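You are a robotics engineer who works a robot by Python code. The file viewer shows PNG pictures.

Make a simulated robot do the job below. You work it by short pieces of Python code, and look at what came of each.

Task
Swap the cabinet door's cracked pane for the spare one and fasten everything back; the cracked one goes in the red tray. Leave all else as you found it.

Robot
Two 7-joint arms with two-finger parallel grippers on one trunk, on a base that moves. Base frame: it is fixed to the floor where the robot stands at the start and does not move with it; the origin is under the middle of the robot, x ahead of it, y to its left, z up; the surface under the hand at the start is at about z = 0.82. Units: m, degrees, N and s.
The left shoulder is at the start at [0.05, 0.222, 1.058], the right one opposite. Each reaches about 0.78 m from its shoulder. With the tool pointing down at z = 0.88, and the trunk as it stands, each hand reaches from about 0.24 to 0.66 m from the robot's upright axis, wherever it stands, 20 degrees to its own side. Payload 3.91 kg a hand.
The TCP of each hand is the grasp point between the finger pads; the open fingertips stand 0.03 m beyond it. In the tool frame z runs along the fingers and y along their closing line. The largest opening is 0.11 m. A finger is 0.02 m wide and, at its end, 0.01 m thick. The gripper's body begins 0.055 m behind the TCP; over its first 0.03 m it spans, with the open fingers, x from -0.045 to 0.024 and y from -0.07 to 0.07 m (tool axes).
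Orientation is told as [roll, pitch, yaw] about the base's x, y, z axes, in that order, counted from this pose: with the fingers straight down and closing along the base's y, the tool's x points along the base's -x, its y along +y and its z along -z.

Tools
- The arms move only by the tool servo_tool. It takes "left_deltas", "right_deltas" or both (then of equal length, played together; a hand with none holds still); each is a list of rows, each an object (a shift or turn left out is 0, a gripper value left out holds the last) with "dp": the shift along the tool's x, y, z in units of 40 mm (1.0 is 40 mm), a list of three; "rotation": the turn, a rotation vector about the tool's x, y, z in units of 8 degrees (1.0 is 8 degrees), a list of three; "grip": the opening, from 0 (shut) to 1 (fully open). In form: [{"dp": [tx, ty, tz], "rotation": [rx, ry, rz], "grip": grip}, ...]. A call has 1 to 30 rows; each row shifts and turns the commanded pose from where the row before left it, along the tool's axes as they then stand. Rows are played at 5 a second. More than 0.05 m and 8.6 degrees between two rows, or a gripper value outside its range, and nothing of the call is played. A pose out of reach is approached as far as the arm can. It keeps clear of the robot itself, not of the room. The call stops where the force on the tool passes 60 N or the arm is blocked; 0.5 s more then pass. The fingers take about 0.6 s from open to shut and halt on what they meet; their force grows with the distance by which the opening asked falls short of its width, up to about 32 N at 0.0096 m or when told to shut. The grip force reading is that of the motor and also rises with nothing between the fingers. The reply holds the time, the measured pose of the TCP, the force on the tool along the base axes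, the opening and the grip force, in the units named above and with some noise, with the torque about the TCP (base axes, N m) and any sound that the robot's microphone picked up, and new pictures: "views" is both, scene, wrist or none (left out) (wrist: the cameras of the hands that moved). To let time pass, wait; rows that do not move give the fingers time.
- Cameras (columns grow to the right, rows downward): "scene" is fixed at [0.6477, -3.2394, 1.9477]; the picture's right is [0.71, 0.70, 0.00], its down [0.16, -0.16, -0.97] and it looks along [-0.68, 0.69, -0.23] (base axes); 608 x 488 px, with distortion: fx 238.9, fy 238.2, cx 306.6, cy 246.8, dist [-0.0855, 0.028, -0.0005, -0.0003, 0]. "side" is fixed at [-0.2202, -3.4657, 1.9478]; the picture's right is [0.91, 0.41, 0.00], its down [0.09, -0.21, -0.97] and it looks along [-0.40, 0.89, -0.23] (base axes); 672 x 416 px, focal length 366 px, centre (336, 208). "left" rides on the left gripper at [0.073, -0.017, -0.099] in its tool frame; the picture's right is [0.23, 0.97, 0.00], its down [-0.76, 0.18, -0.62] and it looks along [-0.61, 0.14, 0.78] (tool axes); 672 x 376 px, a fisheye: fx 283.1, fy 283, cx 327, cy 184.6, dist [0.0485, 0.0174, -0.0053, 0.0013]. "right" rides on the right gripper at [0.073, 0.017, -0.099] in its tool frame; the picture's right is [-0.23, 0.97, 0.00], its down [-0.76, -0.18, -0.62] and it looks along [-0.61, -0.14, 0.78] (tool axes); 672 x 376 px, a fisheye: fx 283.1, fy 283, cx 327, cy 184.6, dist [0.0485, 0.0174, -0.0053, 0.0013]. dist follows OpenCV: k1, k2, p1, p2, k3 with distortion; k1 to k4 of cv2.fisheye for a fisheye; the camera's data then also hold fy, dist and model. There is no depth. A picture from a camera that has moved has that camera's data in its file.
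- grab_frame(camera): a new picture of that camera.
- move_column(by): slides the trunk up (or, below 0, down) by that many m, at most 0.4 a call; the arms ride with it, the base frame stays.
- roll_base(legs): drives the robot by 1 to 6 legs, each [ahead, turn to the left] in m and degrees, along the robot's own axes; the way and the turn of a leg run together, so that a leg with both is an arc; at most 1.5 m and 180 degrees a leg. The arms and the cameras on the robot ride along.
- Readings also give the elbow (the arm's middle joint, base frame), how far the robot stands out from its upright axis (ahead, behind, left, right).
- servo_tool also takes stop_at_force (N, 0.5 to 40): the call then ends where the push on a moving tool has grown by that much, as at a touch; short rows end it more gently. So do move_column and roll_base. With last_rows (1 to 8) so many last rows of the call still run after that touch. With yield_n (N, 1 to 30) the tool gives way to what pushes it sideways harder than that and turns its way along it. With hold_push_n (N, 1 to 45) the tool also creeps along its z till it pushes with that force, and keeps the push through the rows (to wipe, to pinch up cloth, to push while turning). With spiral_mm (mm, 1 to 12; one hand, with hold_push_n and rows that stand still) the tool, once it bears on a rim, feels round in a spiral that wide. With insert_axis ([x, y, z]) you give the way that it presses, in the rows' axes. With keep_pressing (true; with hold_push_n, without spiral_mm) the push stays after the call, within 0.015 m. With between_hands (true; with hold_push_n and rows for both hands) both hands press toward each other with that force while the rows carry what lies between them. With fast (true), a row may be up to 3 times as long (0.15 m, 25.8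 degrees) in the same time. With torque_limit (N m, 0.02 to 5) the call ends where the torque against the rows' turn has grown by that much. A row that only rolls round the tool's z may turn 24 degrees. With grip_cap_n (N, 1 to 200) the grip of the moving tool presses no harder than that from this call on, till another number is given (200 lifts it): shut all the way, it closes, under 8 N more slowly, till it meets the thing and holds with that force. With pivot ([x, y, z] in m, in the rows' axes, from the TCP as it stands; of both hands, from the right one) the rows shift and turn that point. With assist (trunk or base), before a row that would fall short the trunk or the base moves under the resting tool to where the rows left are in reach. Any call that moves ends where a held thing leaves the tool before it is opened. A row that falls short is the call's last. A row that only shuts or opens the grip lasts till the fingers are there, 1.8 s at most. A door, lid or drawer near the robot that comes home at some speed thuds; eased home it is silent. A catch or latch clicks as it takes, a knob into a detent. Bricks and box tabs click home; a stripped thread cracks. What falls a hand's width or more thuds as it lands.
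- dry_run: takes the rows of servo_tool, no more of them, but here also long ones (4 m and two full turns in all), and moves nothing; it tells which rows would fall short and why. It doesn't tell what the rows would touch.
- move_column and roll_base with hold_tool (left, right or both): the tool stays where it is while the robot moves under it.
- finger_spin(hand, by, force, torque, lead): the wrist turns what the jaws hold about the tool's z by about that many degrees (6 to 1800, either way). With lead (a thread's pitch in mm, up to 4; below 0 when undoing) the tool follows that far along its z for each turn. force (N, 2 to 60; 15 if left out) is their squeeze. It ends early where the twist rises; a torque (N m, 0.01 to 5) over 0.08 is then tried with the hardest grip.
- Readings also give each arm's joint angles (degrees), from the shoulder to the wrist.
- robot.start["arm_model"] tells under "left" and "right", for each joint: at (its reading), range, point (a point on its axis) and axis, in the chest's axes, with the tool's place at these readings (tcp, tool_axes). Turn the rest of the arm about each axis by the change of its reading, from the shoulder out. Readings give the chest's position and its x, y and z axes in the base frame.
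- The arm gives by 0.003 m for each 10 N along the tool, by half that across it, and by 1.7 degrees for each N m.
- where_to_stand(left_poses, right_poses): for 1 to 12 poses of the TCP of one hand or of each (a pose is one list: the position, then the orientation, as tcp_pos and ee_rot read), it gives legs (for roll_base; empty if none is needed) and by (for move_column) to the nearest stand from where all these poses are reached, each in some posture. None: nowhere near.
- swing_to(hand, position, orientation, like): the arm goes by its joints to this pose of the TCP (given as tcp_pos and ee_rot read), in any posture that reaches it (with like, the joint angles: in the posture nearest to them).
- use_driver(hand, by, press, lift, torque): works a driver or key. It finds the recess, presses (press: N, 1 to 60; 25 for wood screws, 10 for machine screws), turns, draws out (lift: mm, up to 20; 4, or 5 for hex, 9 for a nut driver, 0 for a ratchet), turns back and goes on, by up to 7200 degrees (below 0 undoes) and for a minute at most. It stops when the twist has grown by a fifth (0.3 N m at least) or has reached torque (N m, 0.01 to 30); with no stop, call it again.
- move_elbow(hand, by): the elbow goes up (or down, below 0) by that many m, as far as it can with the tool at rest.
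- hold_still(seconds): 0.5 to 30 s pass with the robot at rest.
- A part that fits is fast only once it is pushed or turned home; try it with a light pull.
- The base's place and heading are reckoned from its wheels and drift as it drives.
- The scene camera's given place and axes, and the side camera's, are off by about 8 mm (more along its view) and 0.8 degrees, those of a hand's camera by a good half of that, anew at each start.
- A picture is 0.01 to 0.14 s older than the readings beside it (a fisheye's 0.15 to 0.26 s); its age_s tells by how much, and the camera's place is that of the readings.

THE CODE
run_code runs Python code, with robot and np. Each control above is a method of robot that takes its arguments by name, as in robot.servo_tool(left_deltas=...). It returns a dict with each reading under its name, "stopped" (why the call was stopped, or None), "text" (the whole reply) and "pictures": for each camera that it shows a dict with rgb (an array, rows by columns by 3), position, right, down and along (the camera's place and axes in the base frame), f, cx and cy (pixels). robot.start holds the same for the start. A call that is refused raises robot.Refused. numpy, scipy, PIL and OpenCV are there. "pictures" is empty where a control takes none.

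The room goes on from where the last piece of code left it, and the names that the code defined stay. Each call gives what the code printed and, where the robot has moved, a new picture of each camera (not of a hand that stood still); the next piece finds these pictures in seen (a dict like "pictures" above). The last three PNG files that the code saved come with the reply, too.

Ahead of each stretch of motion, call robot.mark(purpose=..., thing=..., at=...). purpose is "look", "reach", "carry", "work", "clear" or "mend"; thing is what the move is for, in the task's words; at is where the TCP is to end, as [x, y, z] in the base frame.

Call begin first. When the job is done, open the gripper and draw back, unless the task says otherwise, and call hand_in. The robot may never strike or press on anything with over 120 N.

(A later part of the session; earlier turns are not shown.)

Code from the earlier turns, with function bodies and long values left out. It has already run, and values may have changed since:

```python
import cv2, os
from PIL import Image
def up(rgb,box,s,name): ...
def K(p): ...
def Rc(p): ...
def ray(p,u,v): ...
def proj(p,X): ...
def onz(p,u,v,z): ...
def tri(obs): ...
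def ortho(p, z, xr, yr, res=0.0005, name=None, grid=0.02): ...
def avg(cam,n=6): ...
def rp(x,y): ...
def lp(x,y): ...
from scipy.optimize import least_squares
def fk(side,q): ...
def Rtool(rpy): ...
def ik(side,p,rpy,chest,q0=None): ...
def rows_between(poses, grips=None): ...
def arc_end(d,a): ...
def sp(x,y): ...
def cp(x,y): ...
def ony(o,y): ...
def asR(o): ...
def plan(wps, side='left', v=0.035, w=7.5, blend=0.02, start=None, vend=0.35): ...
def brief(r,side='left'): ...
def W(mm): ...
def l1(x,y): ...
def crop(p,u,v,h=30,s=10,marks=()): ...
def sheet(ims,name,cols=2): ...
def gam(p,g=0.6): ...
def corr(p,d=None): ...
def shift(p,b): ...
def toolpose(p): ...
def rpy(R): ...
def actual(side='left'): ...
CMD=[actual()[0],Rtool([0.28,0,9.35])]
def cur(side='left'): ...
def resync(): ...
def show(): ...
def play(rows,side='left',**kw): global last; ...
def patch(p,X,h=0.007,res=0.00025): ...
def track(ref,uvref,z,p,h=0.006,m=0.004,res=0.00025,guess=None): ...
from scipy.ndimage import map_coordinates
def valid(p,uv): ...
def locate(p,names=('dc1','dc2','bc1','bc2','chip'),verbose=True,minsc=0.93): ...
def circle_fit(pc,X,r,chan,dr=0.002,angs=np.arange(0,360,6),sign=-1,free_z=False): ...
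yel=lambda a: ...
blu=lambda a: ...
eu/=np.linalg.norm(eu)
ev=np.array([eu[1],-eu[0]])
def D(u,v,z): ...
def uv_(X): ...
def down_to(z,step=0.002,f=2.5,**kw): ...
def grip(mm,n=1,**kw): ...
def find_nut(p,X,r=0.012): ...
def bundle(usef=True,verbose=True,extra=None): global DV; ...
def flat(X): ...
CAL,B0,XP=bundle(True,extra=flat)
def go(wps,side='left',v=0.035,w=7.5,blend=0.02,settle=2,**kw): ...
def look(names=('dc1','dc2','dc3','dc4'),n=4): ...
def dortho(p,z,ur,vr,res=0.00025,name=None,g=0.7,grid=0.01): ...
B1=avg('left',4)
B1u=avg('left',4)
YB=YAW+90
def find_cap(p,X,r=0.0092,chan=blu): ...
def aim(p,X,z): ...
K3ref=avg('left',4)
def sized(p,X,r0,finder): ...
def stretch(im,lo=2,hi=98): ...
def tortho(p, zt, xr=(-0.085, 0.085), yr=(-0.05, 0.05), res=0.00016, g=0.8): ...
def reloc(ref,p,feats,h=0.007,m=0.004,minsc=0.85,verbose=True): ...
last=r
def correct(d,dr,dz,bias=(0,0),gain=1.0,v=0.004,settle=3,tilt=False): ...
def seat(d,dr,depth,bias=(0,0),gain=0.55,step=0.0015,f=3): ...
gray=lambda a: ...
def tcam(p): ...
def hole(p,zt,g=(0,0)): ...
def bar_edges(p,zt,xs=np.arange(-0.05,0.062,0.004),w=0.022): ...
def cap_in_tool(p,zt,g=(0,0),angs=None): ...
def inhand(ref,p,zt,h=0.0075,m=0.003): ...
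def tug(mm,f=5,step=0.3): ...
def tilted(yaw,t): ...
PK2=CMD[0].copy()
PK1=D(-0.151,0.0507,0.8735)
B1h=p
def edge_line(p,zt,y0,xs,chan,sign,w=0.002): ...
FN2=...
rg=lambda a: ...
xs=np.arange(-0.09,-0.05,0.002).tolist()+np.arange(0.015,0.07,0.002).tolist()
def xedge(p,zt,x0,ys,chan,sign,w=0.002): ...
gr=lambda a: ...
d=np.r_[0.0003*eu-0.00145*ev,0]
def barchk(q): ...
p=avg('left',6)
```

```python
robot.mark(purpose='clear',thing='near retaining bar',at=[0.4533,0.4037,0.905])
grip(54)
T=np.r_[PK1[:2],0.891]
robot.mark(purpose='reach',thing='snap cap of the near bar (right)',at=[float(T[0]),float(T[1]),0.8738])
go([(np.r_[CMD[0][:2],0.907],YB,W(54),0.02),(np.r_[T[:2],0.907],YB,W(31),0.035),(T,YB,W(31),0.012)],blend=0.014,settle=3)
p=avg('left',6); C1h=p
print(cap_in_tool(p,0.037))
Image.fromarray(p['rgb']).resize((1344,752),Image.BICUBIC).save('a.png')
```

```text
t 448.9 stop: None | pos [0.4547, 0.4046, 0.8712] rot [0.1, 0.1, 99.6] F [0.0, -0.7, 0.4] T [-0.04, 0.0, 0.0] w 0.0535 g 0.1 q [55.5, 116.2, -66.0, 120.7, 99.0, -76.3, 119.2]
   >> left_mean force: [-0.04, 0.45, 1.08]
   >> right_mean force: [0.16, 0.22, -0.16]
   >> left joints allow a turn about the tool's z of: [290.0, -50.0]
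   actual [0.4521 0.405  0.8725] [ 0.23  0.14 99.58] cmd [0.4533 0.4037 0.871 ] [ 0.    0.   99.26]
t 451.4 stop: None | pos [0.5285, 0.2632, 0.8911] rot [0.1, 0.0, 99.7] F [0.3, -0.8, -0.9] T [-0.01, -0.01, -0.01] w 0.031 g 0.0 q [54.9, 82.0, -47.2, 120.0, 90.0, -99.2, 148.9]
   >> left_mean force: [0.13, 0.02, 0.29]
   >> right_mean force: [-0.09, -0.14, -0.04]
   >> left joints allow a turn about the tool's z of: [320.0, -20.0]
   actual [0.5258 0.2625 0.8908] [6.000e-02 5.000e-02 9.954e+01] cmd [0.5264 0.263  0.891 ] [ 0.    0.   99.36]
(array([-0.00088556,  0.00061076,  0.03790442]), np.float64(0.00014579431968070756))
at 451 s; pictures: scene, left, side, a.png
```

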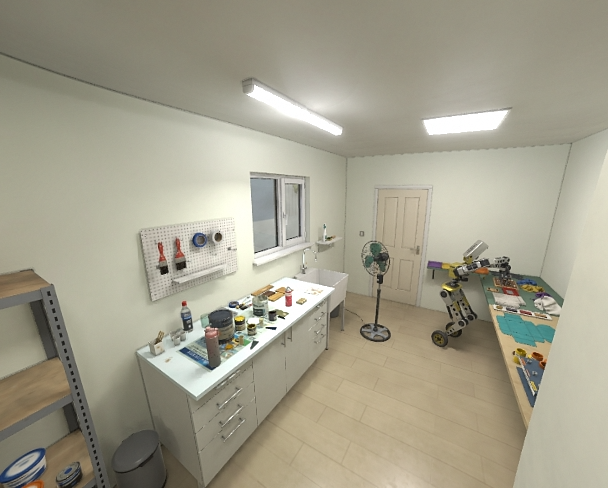

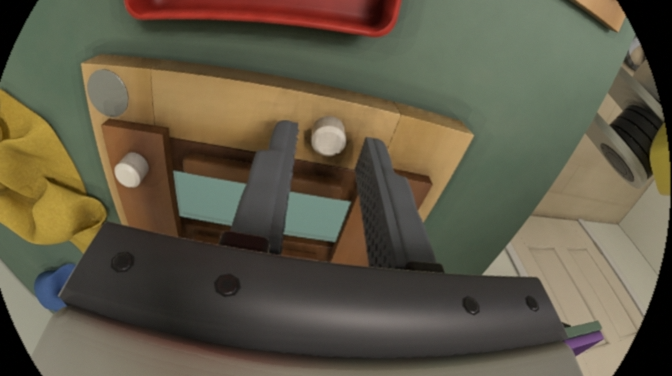

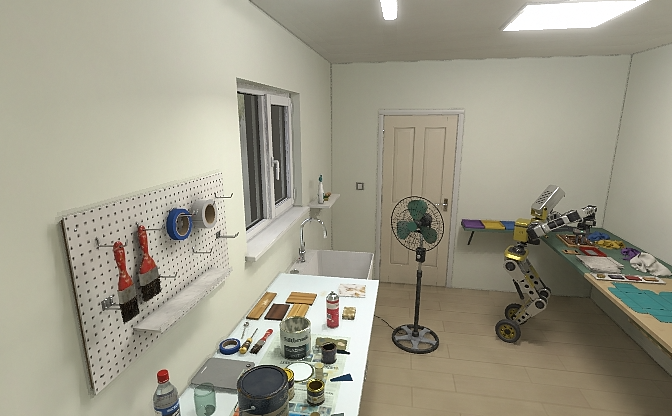

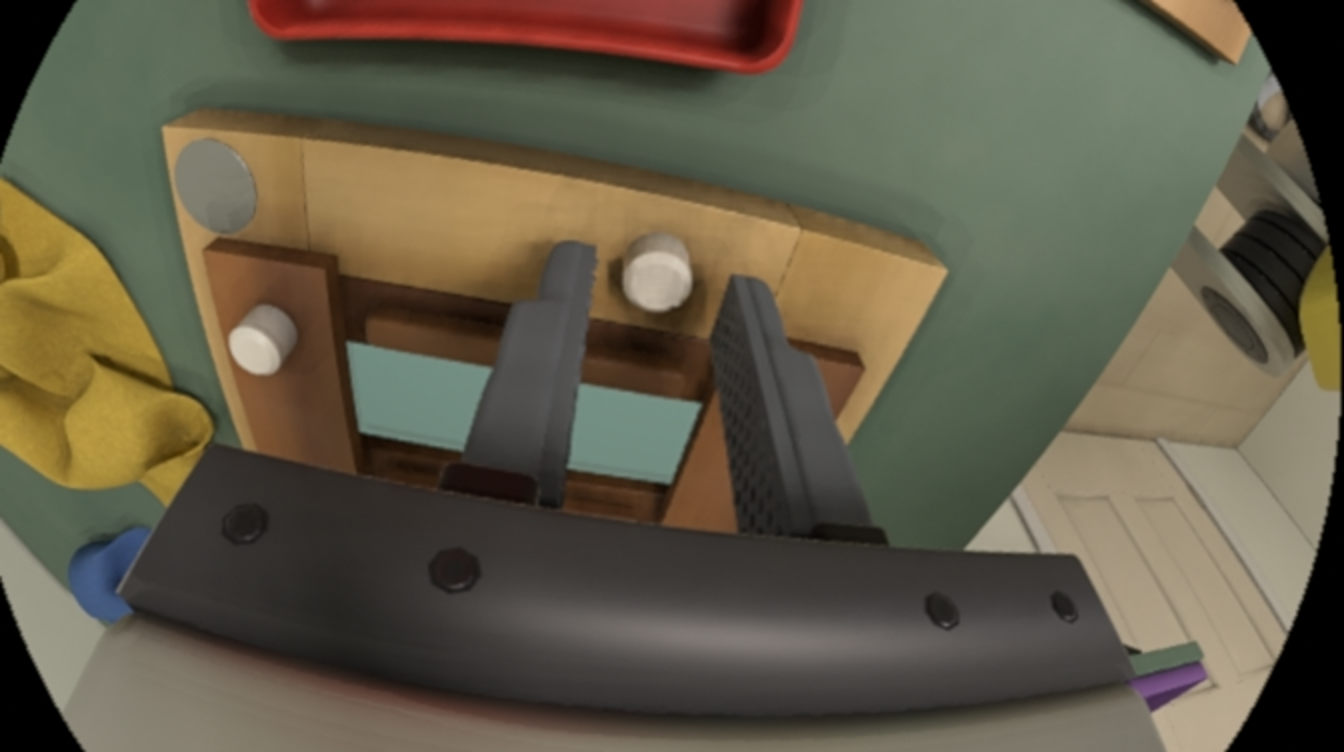

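```python
T=CMD[0]+CMD[1]@np.array([-0.0003,0.0004,0.0171])
go([(T,YB,W(29),0.008)],settle=0)
grip(0,1)
p=avg('left',4); print(cap_in_tool(p,0.0195),cap_in_tool(K3ref,0.0195)); inhand(K3ref,p,0.0195)
P1=D(-0.110,0,0.913)
robot.mark(purpose='carry',thing='snap cap of the near bar (right)',at=[float(P1[0]),float(P1[1]),0.8945])
if 0.015<last['left_gripper_width']<0.019:
    go([(np.r_[CMD[0][:2],0.913],YB,None,0.02),(P1,YB,None,0.025)],blend=0.016,settle=3)
    p=avg('left',6); C1u=p
    Image.fromarray(p['rgb']).resize((1344,752),Image.BICUBIC).save('a.png')
    t,R=toolpose(p); Image.fromarray(tortho(p,t[2]-0.8503,(-0.06,0.07),(-0.06,0.06),res=0.000125)).save('b.png')
```

```text
t 452.5 stop: None | pos [0.5283, 0.2644, 0.874] rot [0.1, 0.1, 99.7] F [0.0, 0.2, 0.1] T [-0.02, 0.01, 0.02] w 0.0292 g 0.0 q [52.7, 82.8, -48.5, 120.3, 88.4, -96.0, 148.6]
   >> left joints allow a turn about the tool's z of: [320.0, -20.0]
   actual [0.5249 0.2639 0.8748] [2.000e-02 3.000e-02 9.955e+01] cmd [0.5259 0.2632 0.8739] [ 0.    0.   99.36]
t 453.4 stop: None | pos [0.5283, 0.2644, 0.874] rot [0.1, 0.1, 99.7] F [-0.4, 0.6, -0.3] T [0.0, -0.01, -0.02] w 0.017 g 31.9 q [52.7, 82.8, -48.5, 120.3, 88.4, -96.0, 148.6]
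   >> left_mean force: [0.15, 0.06, 0.25]
   >> right_mean force: [0.0, -0.08, 0.58]
   >> left joints allow a turn about the tool's z of: [320.0, -20.0]
   actual [0.5249 0.2639 0.8747] [2.000e-02 2.000e-02 9.955e+01] cmd [0.5259 0.2632 0.8739] [ 0.    0.   99.36]
(array([-0.00047719,  0.00017342,  0.02234034]), np.float64(0.00030374255199982526)) (array([-0.00163125,  0.00013727,  0.02014934]), np.float64(0.0002619340255945483))
   in hand minus ref (tool x,y) mm [ 2.18 -0.11] 0.955
t 455.3 stop: None | pos [0.4706, 0.2951, 0.9137] rot [0.1, 0.1, 99.7] F [-0.8, 0.1, 0.6] T [-0.03, -0.02, 0.01] w 0.017 g 31.8 q [54.1, 100.3, -46.8, 129.8, 99.5, -92.1, 144.7]
   >> left_mean force: [0.04, 0.19, 0.08]
   >> right_mean force: [0.0, 0.0, 0.32]
   >> left joints allow a turn about the tool's z of: [310.0, -20.0]
   actual [0.4687 0.2951 0.914 ] [-2.000e-02 -0.000e+00  9.964e+01] cmd [0.4697 0.2952 0.913 ] [ 0.    0.   99.36]
at 455 s; pictures: scene, left, side, a.png, b.png
```

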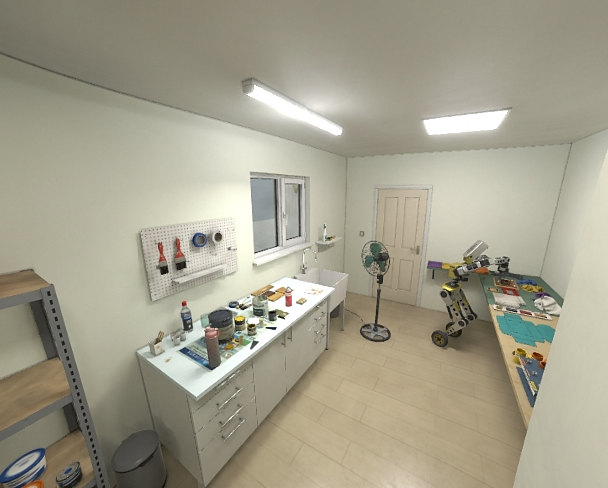

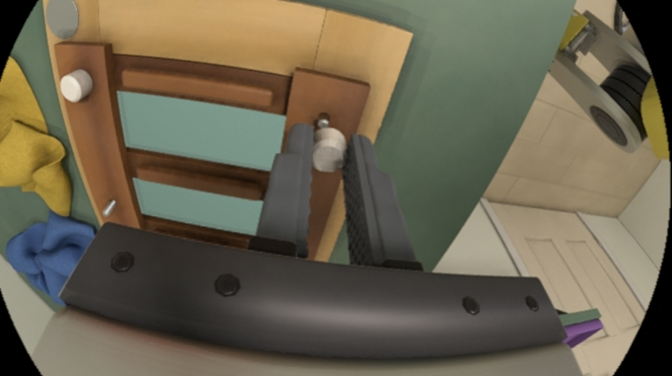

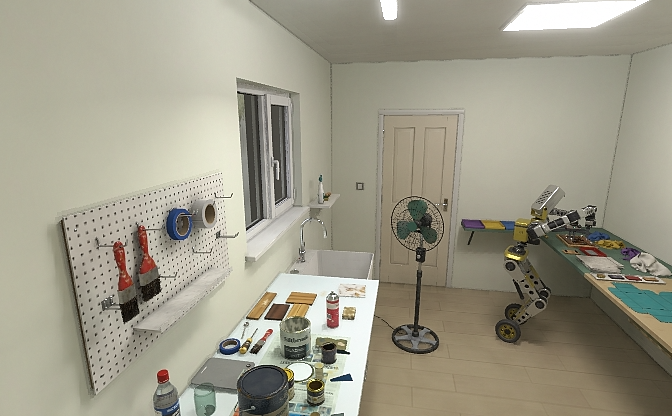

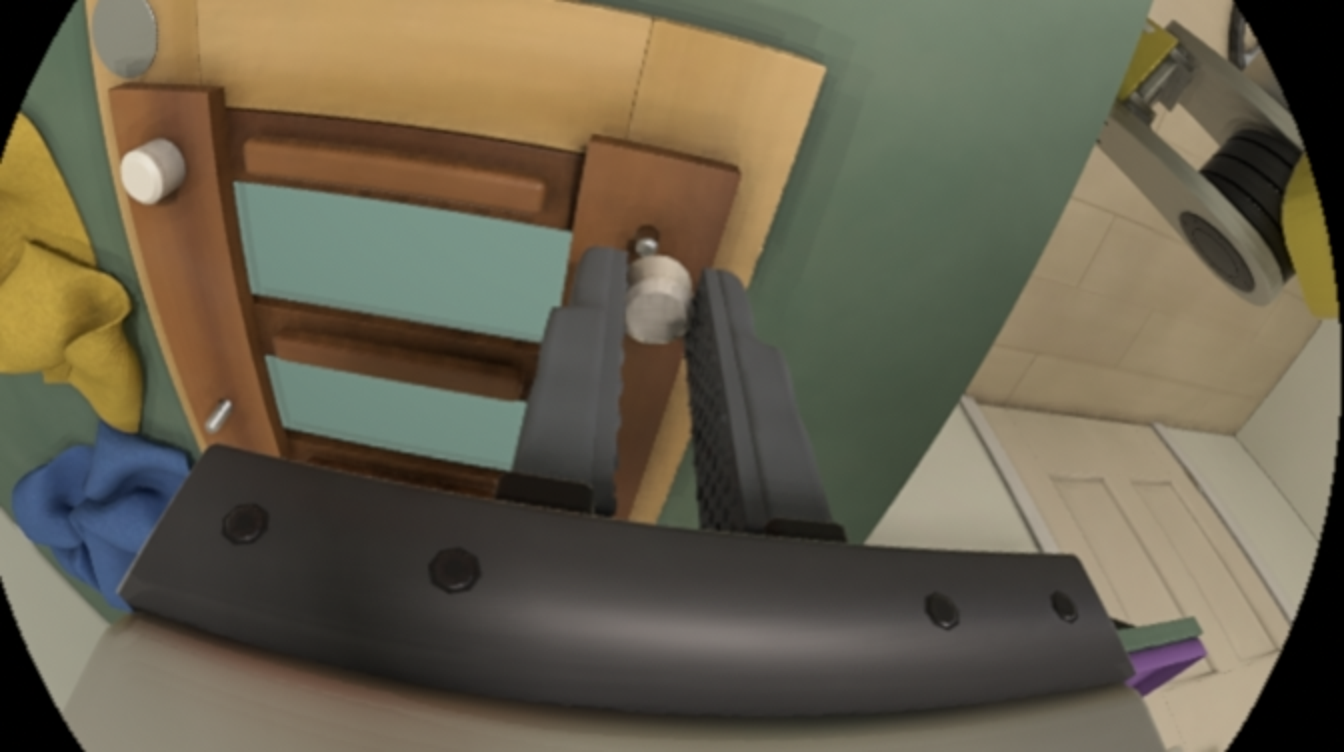

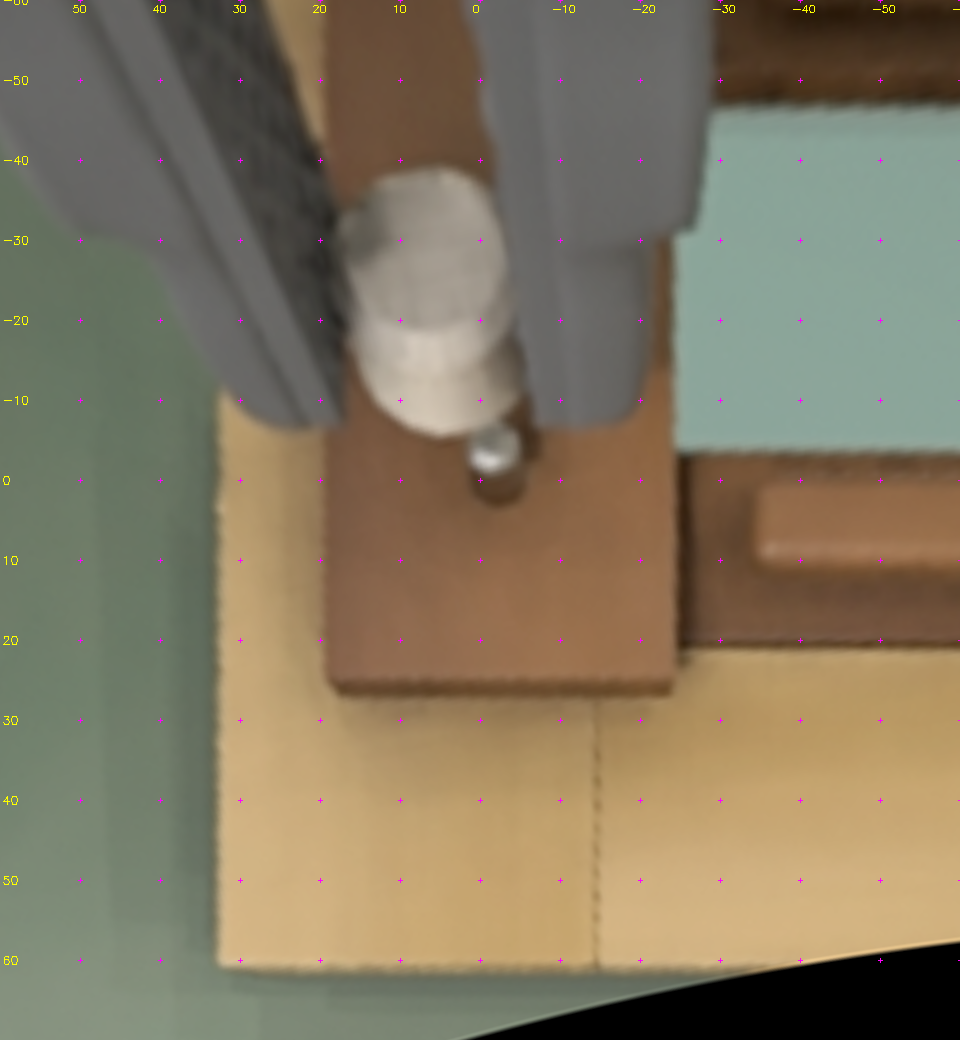

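```python
print({k:np.r_[uv_(v)*1000,v[2]].round(4).tolist() for k,v in XP.items()})
q=locate(C1u,names=[k for k in XP if k in ('dc1','dc2','dc3','dc4','knob3','knob4','hinge1','hinge2')])
t,R=toolpose(C1u)
ims=[tortho(C1u,0.0202,(-0.016,0.016),(-0.016,0.016),res=0.00008),tortho(C1u,0.0334,(-0.016,0.016),(-0.016,0.016),res=0.00008),tortho(C1u,t[2]-0.8503,(-0.016,0.016),(-0.016,0.016),res=0.00008),
     tortho(K3ref,0.0195,(-0.016,0.016),(-0.016,0.016),res=0.00008),tortho(K3ref,0.0327,(-0.016,0.016),(-0.016,0.016),res=0.00008),tortho(C1u,t[2]-0.856,(-0.016,0.016),(-0.016,0.016),res=0.00008)]
Image.fromarray(np.vstack([np.hstack(ims[:3]),np.hstack(ims[3:])])).save('a.png')
zt=t[2]-0.8503
R_=lambda a:a[...,0]
print('bar edges',edge_line(C1u,zt,-0.0243,np.arange(-0.005,0.02,0.001),R_,1),edge_line(C1u,zt,0.0193,np.arange(-0.004,0.022,0.001),R_,1),'end',xedge(C1u,zt,0.025,np.arange(-0.02,0.016,0.002),R_,-1,w=0.0012))
print('hole',circle_fit(tcam(C1u),np.array([-0.0004,-0.0023,zt]),0.0035,R_,dr=0.0012,angs=np.arange(-80,81,8),sign=1))
print('cap bottom',circle_fit(tcam(C1u),np.array([0.0005,0,0.0334]),0.009,blu,dr=0.002,angs=np.r_[np.arange(-70,-45,5),np.arange(5,71,5)]),circle_fit(tcam(K3ref),np.array([-0.001,0,0.0327]),0.009,blu,dr=0.002,angs=np.arange(-70,71,5)))
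inhand(K3ref,C1u,0.0195)
```

```text
{'bc1': [-135.1, -21.4, 0.8503], 'bc2': [134.8, -21.9, 0.8504], 'chip': [-0.1, 98.5, 0.8338], 'dc1': [-170.2, -37.7, 0.8413], 'dc2': [170.4, -37.8, 0.8413], 'dc3': [-170.0, 201.7, 0.8413], 'dc4': [169.7, 201.3, 0.8413], 'fb1': [-134.7, 141.8, 0.8503], 'fb2': [134.2, 141.2, 0.8503], 'knob1': [-110.4, 0.2, 0.8636], 'knob2': [109.6, -0.3, 0.8633], 'knob3': [-110.2, 163.4, 0.8635], 'knob4': [108.9, 162.7, 0.8636], 'nut1': [0.0, 0.1, 0.8639], 'nut2': [0.0, 163.6, 0.8639]}
located [0.4675 0.2951 0.9144] [-0.   -0.   99.64] reported [0.4687 0.2951 0.914 ] cmd [0.4697 0.2952 0.913 ] cost 0.9 [('dc1', np.float32(0.98))]
bar edges (np.float64(-24.46), np.float64(-0.04), np.float64(0.064)) (np.float64(19.57), np.float64(0.32), np.float64(0.048)) end (np.float64(24.9), np.float64(-0.14))
hole (array([-0.00027757, -0.00229482,  0.00363072]), np.float64(3.0685288800467395e-05))
cap bottom (array([4.90799958e-04, 6.04874614e-06, 8.62788311e-03]), np.float64(5.899545347709534e-05)) (array([-1.91431172e-03, -6.45544317e-05,  9.13534206e-03]), np.float64(3.749992503885788e-05))
   in hand minus ref (tool x,y) mm [2.41 0.22] 0.92
at 455 s; pictures: a.png
```

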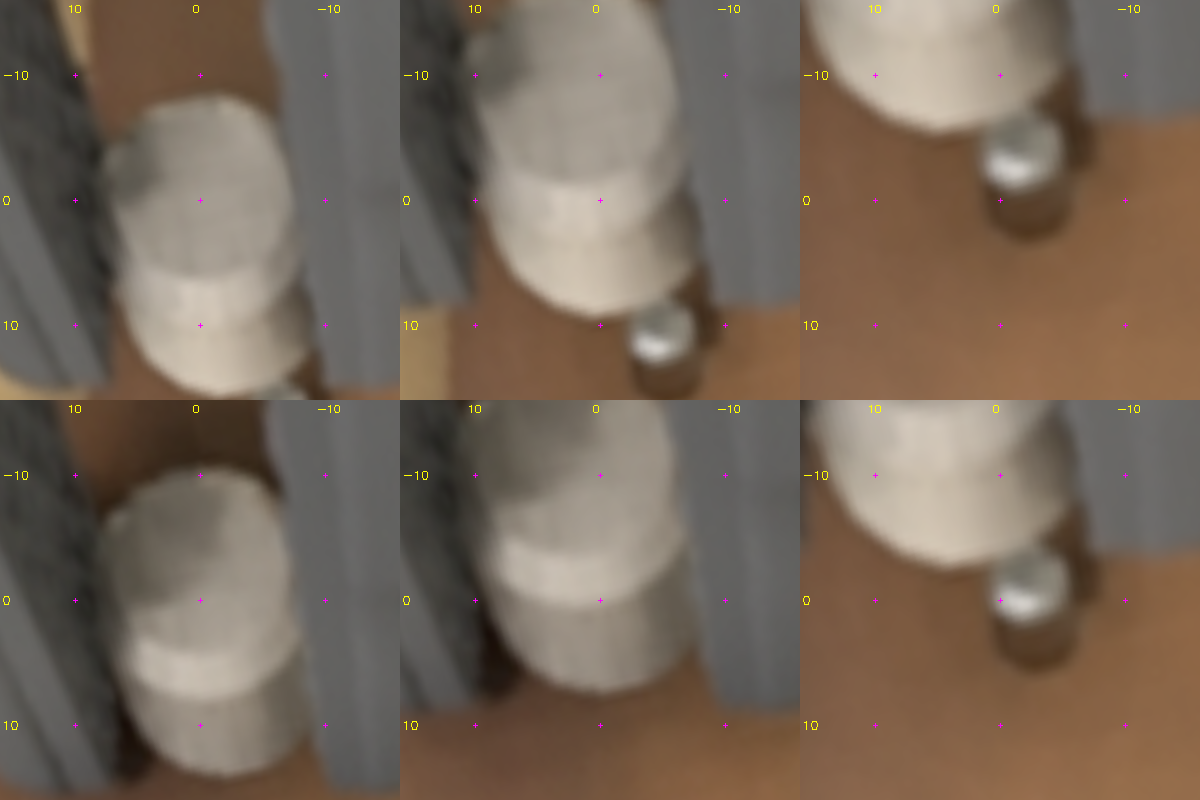

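```python
def pinchk(q,s=1):
    t,R=toolpose(q); zt=t[2]-0.8503; zd=t[2]-0.8413
    a=edge_line(q,zt,-0.0225,np.arange(0.012,0.022,0.001),R_,1,w=0.003); b=edge_line(q,zt,0.0215,np.arange(0.012,0.022,0.001),R_,1,w=0.003)
    e=xedge(q,zt,0.025,np.arange(-0.018,0.016,0.002),R_,-1,w=0.0012)
    d1=xedge(q,zd,0.0603,np.arange(-0.01,0.03,0.002),rg,-1); d2=edge_line(q,zd,0.0368,np.arange(0.015,0.055,0.002),rg,-1,w=0.003)
    ya=a[0]+np.radians(a[1])*17; yb=b[0]+np.radians(b[1])*17
    print('bar centre y %.2f width %.2f end x %.2f | door end x %.2f near edge y %.2f'%((ya+yb)/2,yb-ya,e[0],d1[0],d2[0]+np.radians(d2[1])*35),'z',t[2].round(4),rpy(R))
pinchk(C1u)
T=CMD[0]+np.r_[0.0022*ev+0.0002*eu,0.8945-CMD[0][2]]
go([(T,YB,None,0.008)],settle=3)
p=avg('left',6); C1l=p; pinchk(p)
FC1=[(-0.1702,-0.0377,0.8413),(-0.135,-0.0214,0.8503,0.005),(-0.135,0.022,0.8503,0.005),(-0.11,0.1635,0.8635,0.012),(-0.135,0.1418,0.8503,0.005),(-0.1135,0.035,0.85,0.008),(-0.1135,0.129,0.85,0.008),(-0.17,0.0135,0.8413),(-0.155,0.185,0.8413,0.016)]
reloc(C1u,p,FC1); inhand(C1u,p,0.0202)
```

```text
bar centre y -2.39 width 44.14 end x 24.90 | door end x 60.92 near edge y 35.74 z 0.914 [-2.000e-02 -0.000e+00  9.964e+01]
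t 456.8 stop: None | pos [0.4715, 0.2972, 0.8954] rot [0.1, 0.1, 99.7] F [0.5, -0.3, -0.1] T [-0.01, 0.0, -0.02] w 0.017 g 31.8 q [52.2, 100.5, -49.3, 129.9, 97.0, -88.5, 144.4]
   >> left_mean force: [0.17, -0.18, -0.05]
   >> right_mean force: [-0.06, 0.25, 0.12]
   >> left joints allow a turn about the tool's z of: [310.0, -20.0]
   actual [0.4706 0.2976 0.8962] [-0.000e+00  1.000e-02  9.966e+01] cmd [0.4718 0.2957 0.8945] [ 0.    0.   99.36]
bar centre y -0.35 width 44.38 end x 25.54 | door end x 61.70 near edge y 37.96 z 0.8962 [-0.000e+00  1.000e-02  9.966e+01]
   tip minus ref: du 0.97 dv 1.90 dz -18.24 mm, rot [-0.01 -0.02  0.05] res [0.3 0.4 0.2 0.6 0.2 0.3 0.3 0.6 4.9] [((-170, -38), 1.0), ((-135, -21), 0.99), ((-135, 22), 0.99), ((-110, 164), 0.98), ((-135, 142), 0.98), ((-114, 35), 0.98), ((-114, 129), 0.99), ((-170, 14), 1.0), ((-155, 185), 0.94)]
   in hand minus ref (tool x,y) mm [0.06 0.03] 0.993
at 457 s; pictures: scene, left, side
```

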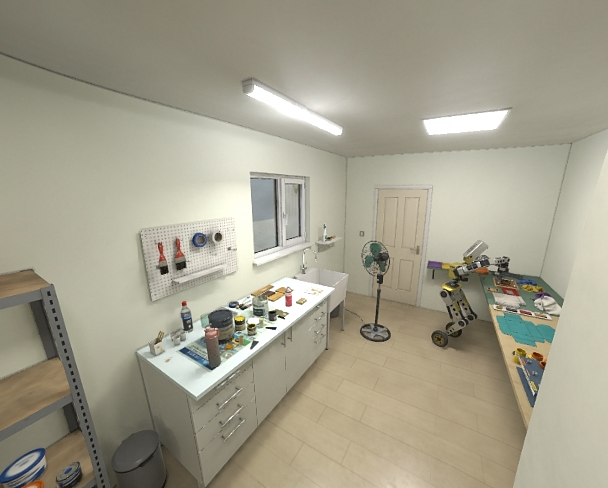

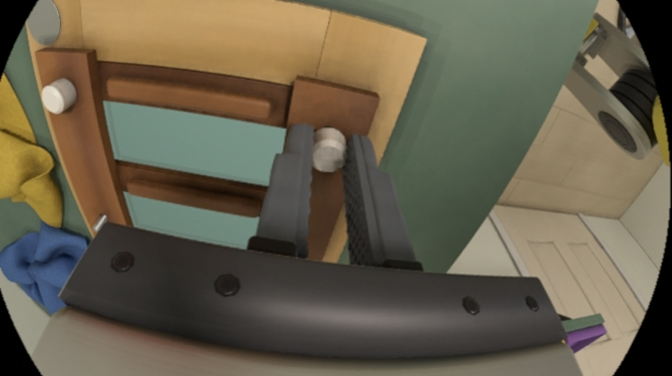

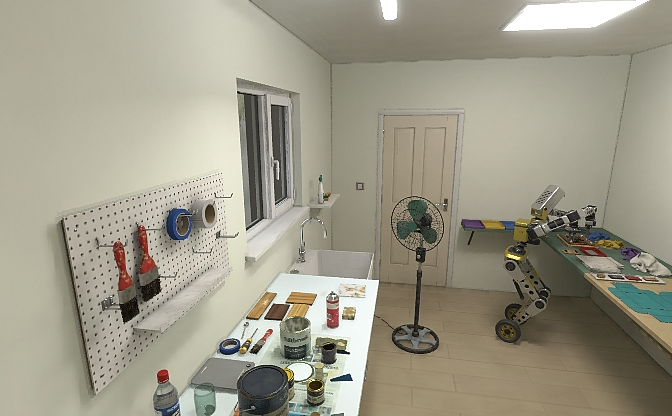

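```python
t,R=toolpose(K3ref); print(t,rpy(R))
for zd in (0.0195+0.0222,t[2]-0.8413):
    print(zd,xedge(K3ref,zd,0.0585,np.arange(-0.03,0.01,0.002),rg,-1,w=0.003))
print(xedge(K3ref,0.0327,0.0235,np.arange(-0.018,0.016,0.002),R_,-1,w=0.0015))
print(xedge(C1l,toolpose(C1l)[0][2]-0.8413-0.0004,0.0615,np.arange(-0.03,0.01,0.002),rg,-1,w=0.003),xedge(C1l,toolpose(C1l)[0][2]-0.8413,0.0615,np.arange(-0.03,0.01,0.002),rg,-1,w=0.003))
print(circle_fit(tcam(C1l),np.array([0.0005,0,0.0334]),0.009,blu,dr=0.002,angs=np.arange(-70,71,5)))
```

```text
[0.63322894 0.32072364 0.88249374] [2.000e-02 1.000e-02 9.956e+01]
0.0417 (np.float64(60.06), np.float64(-0.18))
0.04119373940241544 (np.float64(60.08), np.float64(-0.26))
(np.float64(23.97), np.float64(-0.08))
(np.float64(61.78), np.float64(-0.2)) (np.float64(61.75), np.float64(-0.21))
(array([ 3.35370440e-04, -9.49178170e-05,  8.81724461e-03]), np.float64(5.1002757973567237e-05))
at 457 s; pictures: none, as the robot has not moved
```

```python
robot.mark(purpose='work',thing='snap cap of the near bar (right)',at=[float(CMD[0][0]),float(CMD[0][1]),0.883])
r=seat(np.r_[0.0002*eu-0.0004*ev,0],np.zeros(3),0.017,step=0.0015,f=12)
print([l for l in r['text'].split('\n') if 'heard' in l])
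p=avg('left',4); pinchk(p); inhand(C1l,p,0.0202)
```

```text
t 459.8 stop: stopped in row 12 (left hand): the force on the tool changed by as much as was asked; the commanded pose now lies on the row's line, as far along as the tool got | pos [0.472, 0.2976, 0.8835] rot [0.1, 0.1, 99.7] F [-1.1, -2.1, -0.1] T [-0.05, 0.02, 0.02] w 0.017 g 32.1 q [50.9, 100.4, -50.7, 129.9, 95.5, -86.4, 144.4]
   >> left joints allow a turn about the tool's z of: [310.0, -20.0]
   >> heard: snap
   >> stopped in row 12 (left hand): the force on the tool changed by as much as was asked; the commanded pose now lies on the row's line, as far along as the tool got
   actual [0.4711 0.2969 0.884 ] [6.000e-02 1.100e-01 9.949e+01] cmd [0.4711 0.2969 0.884 ] [6.000e-02 1.100e-01 9.949e+01]
['heard: snap']
bar centre y -0.20 width 44.05 end x 25.15 | door end x 61.31 near edge y 37.76 z 0.884 [6.000e-02 1.100e-01 9.949e+01]
   in hand minus ref (tool x,y) mm [ 0.03 -0.  ] 0.988
at 460 s; pictures: scene, left, side
```

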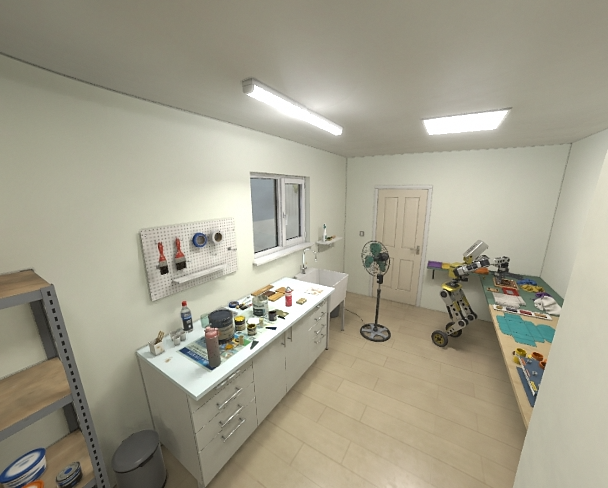

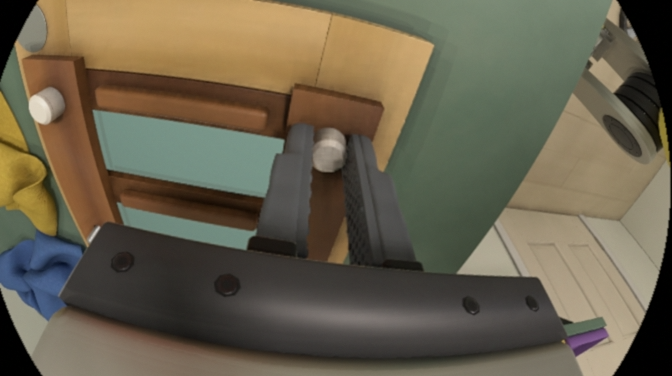

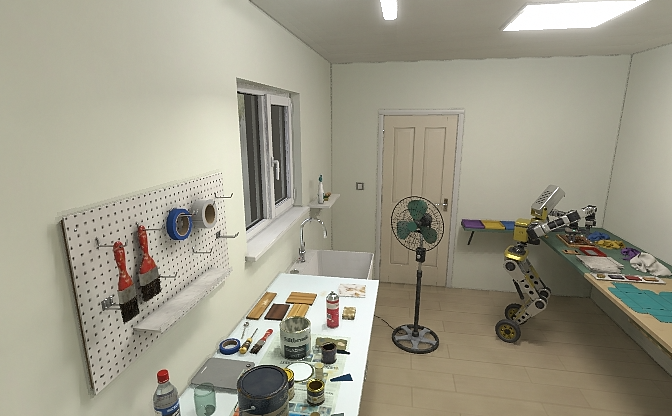

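```python
C1s=p
r=tug(1.5)
p=avg('left',4); reloc(C1s,p,FC1); inhand(C1s,p,0.0202)
```

```text
t 461.6 stop: None | pos [0.472, 0.2976, 0.8835] rot [0.1, 0.1, 99.7] F [0.0, -0.2, -2.7] T [-0.01, 0.01, 0.02] w 0.017 g 31.8 q [50.9, 100.3, -50.6, 130.0, 95.5, -86.4, 144.5]
   >> left_mean force: [0.11, -0.59, -3.08]
   >> right_mean force: [-0.23, -0.01, 0.2]
   >> left joints allow a turn about the tool's z of: [310.0, -20.0]
   actual [0.471  0.2969 0.8839] [4.000e-02 6.000e-02 9.949e+01] cmd [0.472  0.2957 0.8852] [ 0.    0.   99.36]
   tip minus ref: du -0.00 dv 0.00 dz 0.00 mm, rot [ 0.05 -0.02  0.  ] res [0.1 0.  0.  0.  0.1 0.1 0.  0.1] [((-170, -38), 1.0), ((-135, -21), 1.0), ((-135, 22), 1.0), ((-110, 164), 1.0), ((-135, 142), 1.0), ((-114, 35), 1.0), ((-114, 129), 1.0), ((-170, 14), 1.0)]
   in hand minus ref (tool x,y) mm [0.01 0.01] 0.999
at 462 s; pictures: scene, side
```

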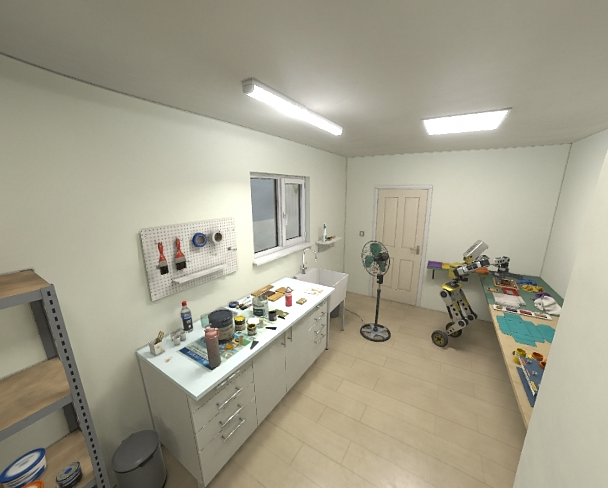

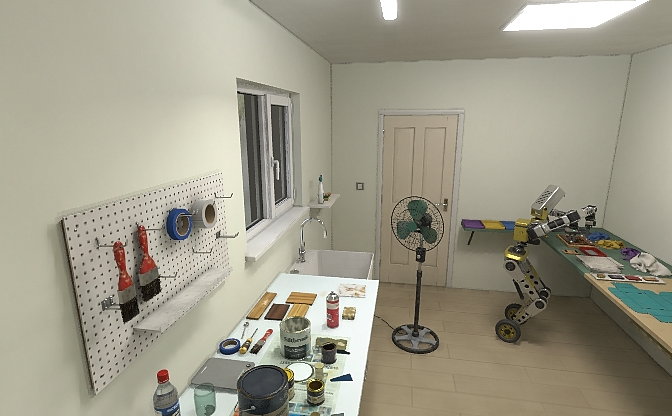

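```python
robot.mark(purpose='clear',thing='snap cap of the near bar (right)',at=[float(CMD[0][0]),float(CMD[0][1]),0.908])
grip(31)
T=np.r_[PK2[:2],0.891]
robot.mark(purpose='reach',thing='snap cap of the near bar (left)',at=[float(T[0]),float(T[1]),0.874])
go([(np.r_[CMD[0][:2],0.909],YB,W(31),0.015),(np.r_[T[:2],0.909],YB,W(31),0.04),(T,YB,W(31),0.012)],blend=0.012,settle=3)
p=avg('left',6); C2h=p
print(cap_in_tool(p,0.037), find_cap(tcam(p),np.array([0,0,toolpose(p)[0][2]-0.8545])))
Image.fromarray(p['rgb']).resize((1344,752),Image.BICUBIC).save('a.png')
```

```text
t 462.1 stop: None | pos [0.4742, 0.2967, 0.8853] rot [0.0, 0.1, 99.7] F [-0.3, -0.1, 1.0] T [0.01, 0.0, 0.0] w 0.031 g 0.1 q [51.1, 100.3, -50.4, 129.8, 95.7, -86.7, 144.5]
   >> left_mean force: [0.1, -0.22, -0.99]
   >> right_mean force: [0.17, 0.13, 0.2]
   >> left joints allow a turn about the tool's z of: [310.0, -20.0]
   actual [0.4715 0.2973 0.8866] [-5.000e-02 -1.000e-02  9.951e+01] cmd [0.472  0.2957 0.8852] [ 0.    0.   99.36]
t 465.0 stop: None | pos [0.4776, 0.5613, 0.8919] rot [0.1, 0.1, 99.7] F [-0.3, 0.2, 0.1] T [0.03, 0.01, 0.01] w 0.031 g 0.1 q [54.1, 112.4, -66.3, 85.7, 103.8, -81.2, 87.7]
   >> left_mean force: [0.39, -0.08, 0.0]
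   >> right_mean force: [0.22, 0.03, 0.04]
   >> left joints allow a turn about the tool's z of: [260.0, -80.0]
   actual [0.4756 0.5617 0.892 ] [5.000e-02 6.000e-02 9.961e+01] cmd [0.4766 0.5608 0.891 ] [ 0.    0.   99.36]
(array([-0.00022045, -0.00109859,  0.03758324]), np.float64(5.0360816180436765e-05)) (array([-0.00019927, -0.00110327,  0.03754572]), np.float64(0.00897805226527978), np.float64(5.03979837453818e-05))
at 465 s; pictures: scene, left, side, a.png
```

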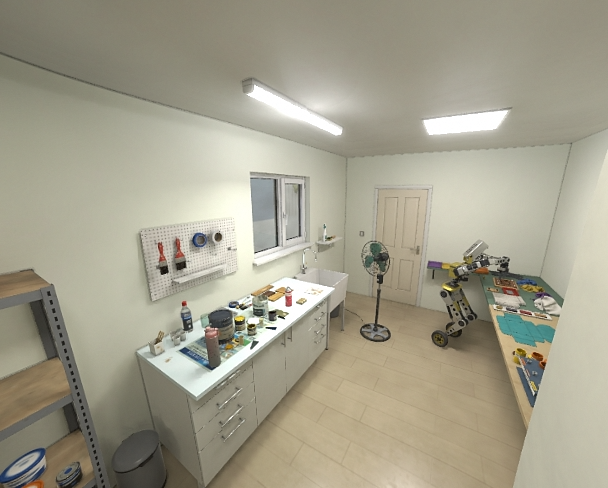

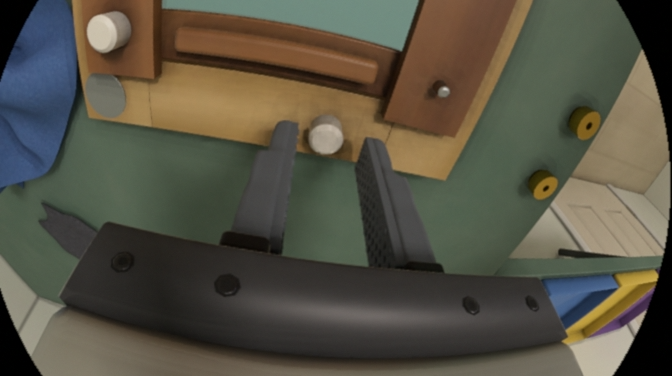

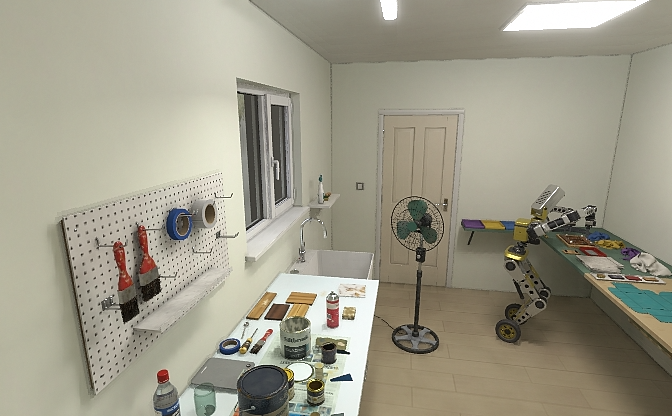

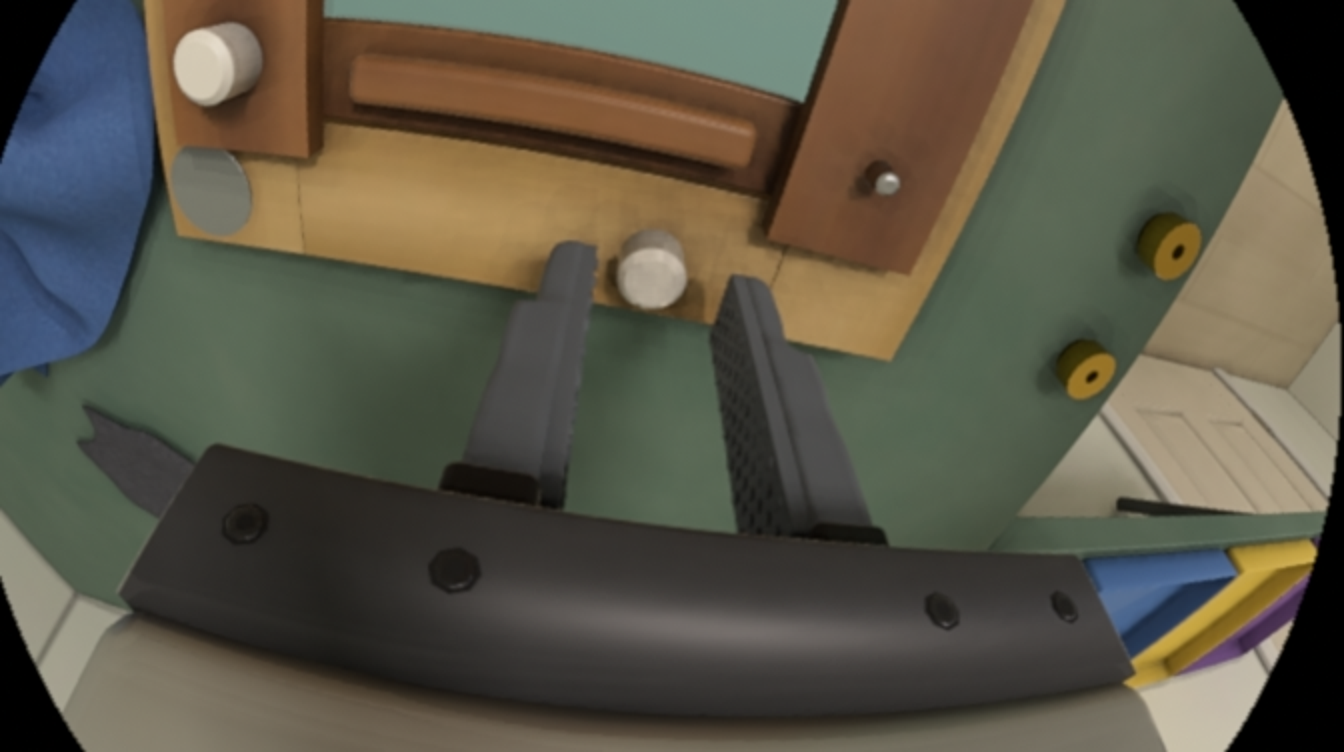

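```python
T=CMD[0]+CMD[1]@np.array([-0.0002,-0.0009,0.0177])
go([(T,YB,W(29),0.008)],settle=0)
grip(0,1)
p=avg('left',4); inhand(C1s,p,0.0202)
P2=D(0.1096,0.0015,0.913)
robot.mark(purpose='carry',thing='snap cap of the near bar (left)',at=[float(P2[0]),float(P2[1]),0.8945])
if 0.015<last['left_gripper_width']<0.019:
    zc2=toolpose(p)[0][2]-0.8545; print('zc2',zc2)
    go([(np.r_[CMD[0][:2],0.913],YB,None,0.02),(P2,YB,None,0.025)],blend=0.016,settle=3)
    p=avg('left',6); C2u=p
    t,R=toolpose(p); Image.fromarray(tortho(p,t[2]-0.8503,(-0.07,0.05),(-0.06,0.06),res=0.000125)).save('b.png')
    inhand(C1u,p,0.0202)
    print('cap bottom',circle_fit(tcam(p),np.array([0,0,zc2+0.0132]),0.009,blu,dr=0.002,angs=np.r_[np.arange(-70,-30,5),np.arange(25,71,5)]))
    print('hole',circle_fit(tcam(p),np.array([0,0,t[2]-0.8503]),0.0035,R_,dr=0.002,angs=np.arange(-80,81,8),sign=1))
```

```text
t 466.3 stop: None | pos [0.4787, 0.5616, 0.8734] rot [0.1, 0.1, 99.7] F [-0.1, -0.7, 0.0] T [0.05, 0.03, 0.01] w 0.0289 g 0.1 q [53.7, 111.6, -69.1, 85.6, 103.9, -77.9, 87.7]
   >> left joints allow a turn about the tool's z of: [260.0, -80.0]
   actual [0.4776 0.5605 0.8731] [-6.000e-02 -2.000e-02  9.951e+01] cmd [0.4774 0.5612 0.8733] [ 0.    0.   99.36]
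t 466.8 stop: None | pos [0.4786, 0.5616, 0.8733] rot [0.1, 0.1, 99.7] F [-0.4, -0.4, -0.8] T [0.01, -0.02, -0.01] w 0.0171 g 31.2 q [53.7, 111.6, -69.1, 85.6, 103.9, -77.9, 87.7]
   >> left_mean force: [-0.02, 0.0, -0.18]
   >> right_mean force: [-0.21, -0.04, 0.03]
   >> left joints allow a turn about the tool's z of: [260.0, -80.0]
   actual [0.4775 0.5605 0.8731] [-5.000e-02 -3.000e-02  9.952e+01] cmd [0.4774 0.5612 0.8733] [ 0.    0.   99.36]
   in hand minus ref (tool x,y) mm [-2.24  0.2 ] 0.959
zc2 0.01863024398884594
t 468.7 stop: None | pos [0.4349, 0.5126, 0.9128] rot [0.1, 0.1, 99.7] F [0.1, 0.2, -0.5] T [-0.02, 0.02, -0.02] w 0.0171 g 31.9 q [57.1, 123.0, -67.0, 103.3, 105.7, -81.0, 95.4]
   >> left_mean force: [0.22, -0.42, 0.23]
   >> right_mean force: [-0.19, 0.0, 0.09]
   >> left joints allow a turn about the tool's z of: [270.0, -80.0]
   actual [0.4343 0.512  0.9134] [2.000e-02 5.000e-02 9.957e+01] cmd [0.4354 0.5121 0.913 ] [ 0.    0.   99.36]
   in hand minus ref (tool x,y) mm [-0.78  0.07] 0.897
cap bottom (array([ 1.77480110e-04, -4.10746656e-05,  8.16867893e-03]), np.float64(0.0001164244737432334))
hole (array([-0.00042362, -0.00099979,  0.0035529 ]), np.float64(7.142037868949772e-05))
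at 469 s; pictures: scene, left, side, b.png
```

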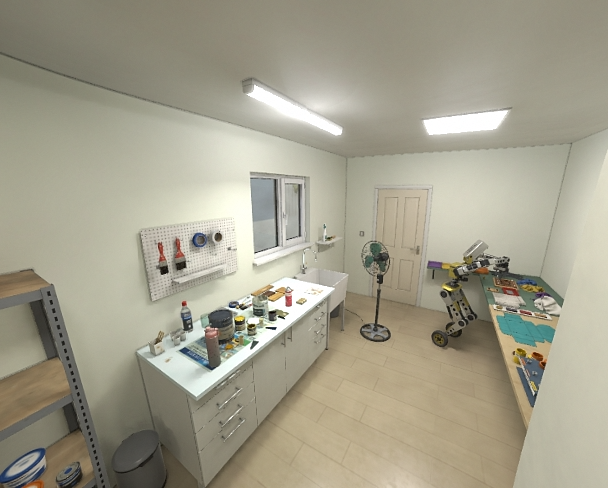

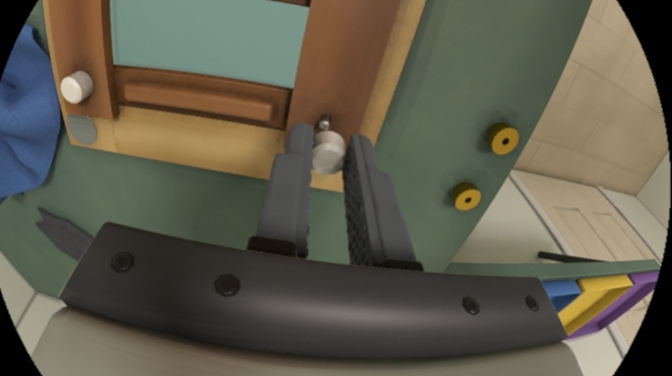

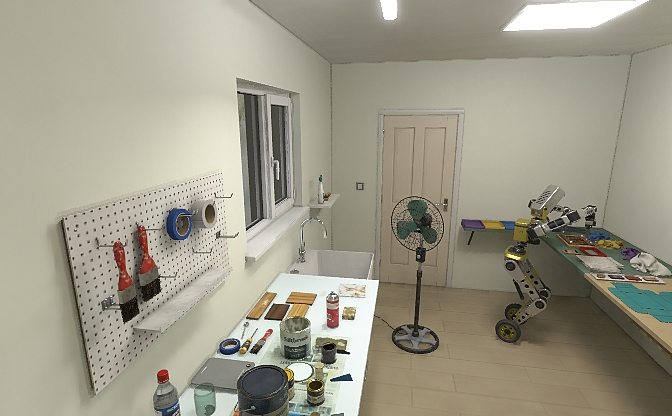

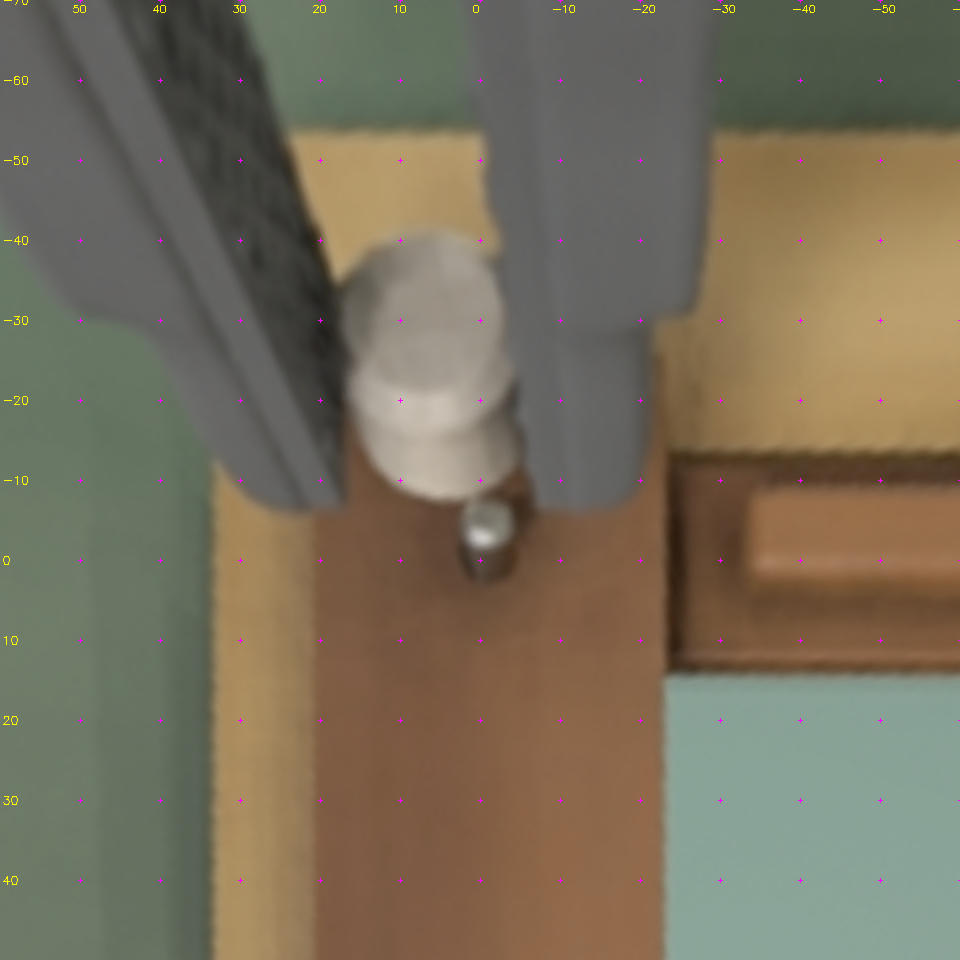

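```python
def tl(p,zt,c,h=0.006,res=0.0001):
    cc=tcam(p); xs=np.arange(-h,h,res)+c[0]; ys=np.arange(h,-h,-res)+c[1]; Y,X=np.meshgrid(ys,xs)
    uv=proj(cc,np.stack([X,Y,np.full(X.shape,zt)],-1)).astype(np.float32); return cv2.remap(p['rgb'],uv[...,0],uv[...,1],cv2.INTER_CUBIC)
ims=[]
for q in (C1u,C2u):
    zt=toolpose(q)[0][2]-0.8565
    print(circle_fit(tcam(q),np.array([-0.0012,-0.0018,zt]),0.003,blu,dr=0.002,angs=np.r_[np.arange(-130,131,10)]))
    ims.append(tortho(q,zt,(-0.012,0.012),(-0.012,0.012),res=0.00005))
Image.fromarray(np.hstack(ims)).save('a.png')
for q,zc in ((C1u,0.0202),(C2u,zc2)):
    print(xedge(q,zc,-0.0088,np.arange(-0.003,0.002,0.0005),blu,1,w=0.002), xedge(q,zc+0.0132,0.0088,np.arange(0.0,0.003,0.0005),blu,-1,w=0.002))
```

```text
(array([-0.00130421, -0.00238497,  0.00294955]), np.float64(0.00010773376226278376))
(array([-0.00179057, -0.00159128,  0.00296188]), np.float64(0.00010590862655161922))
(np.float64(-8.14), np.float64(1.16)) (np.float64(9.03), np.float64(-13.11))
(np.float64(-9.29), np.float64(-6.15)) (np.float64(7.97), np.float64(-8.85))
at 469 s; pictures: a.png
```

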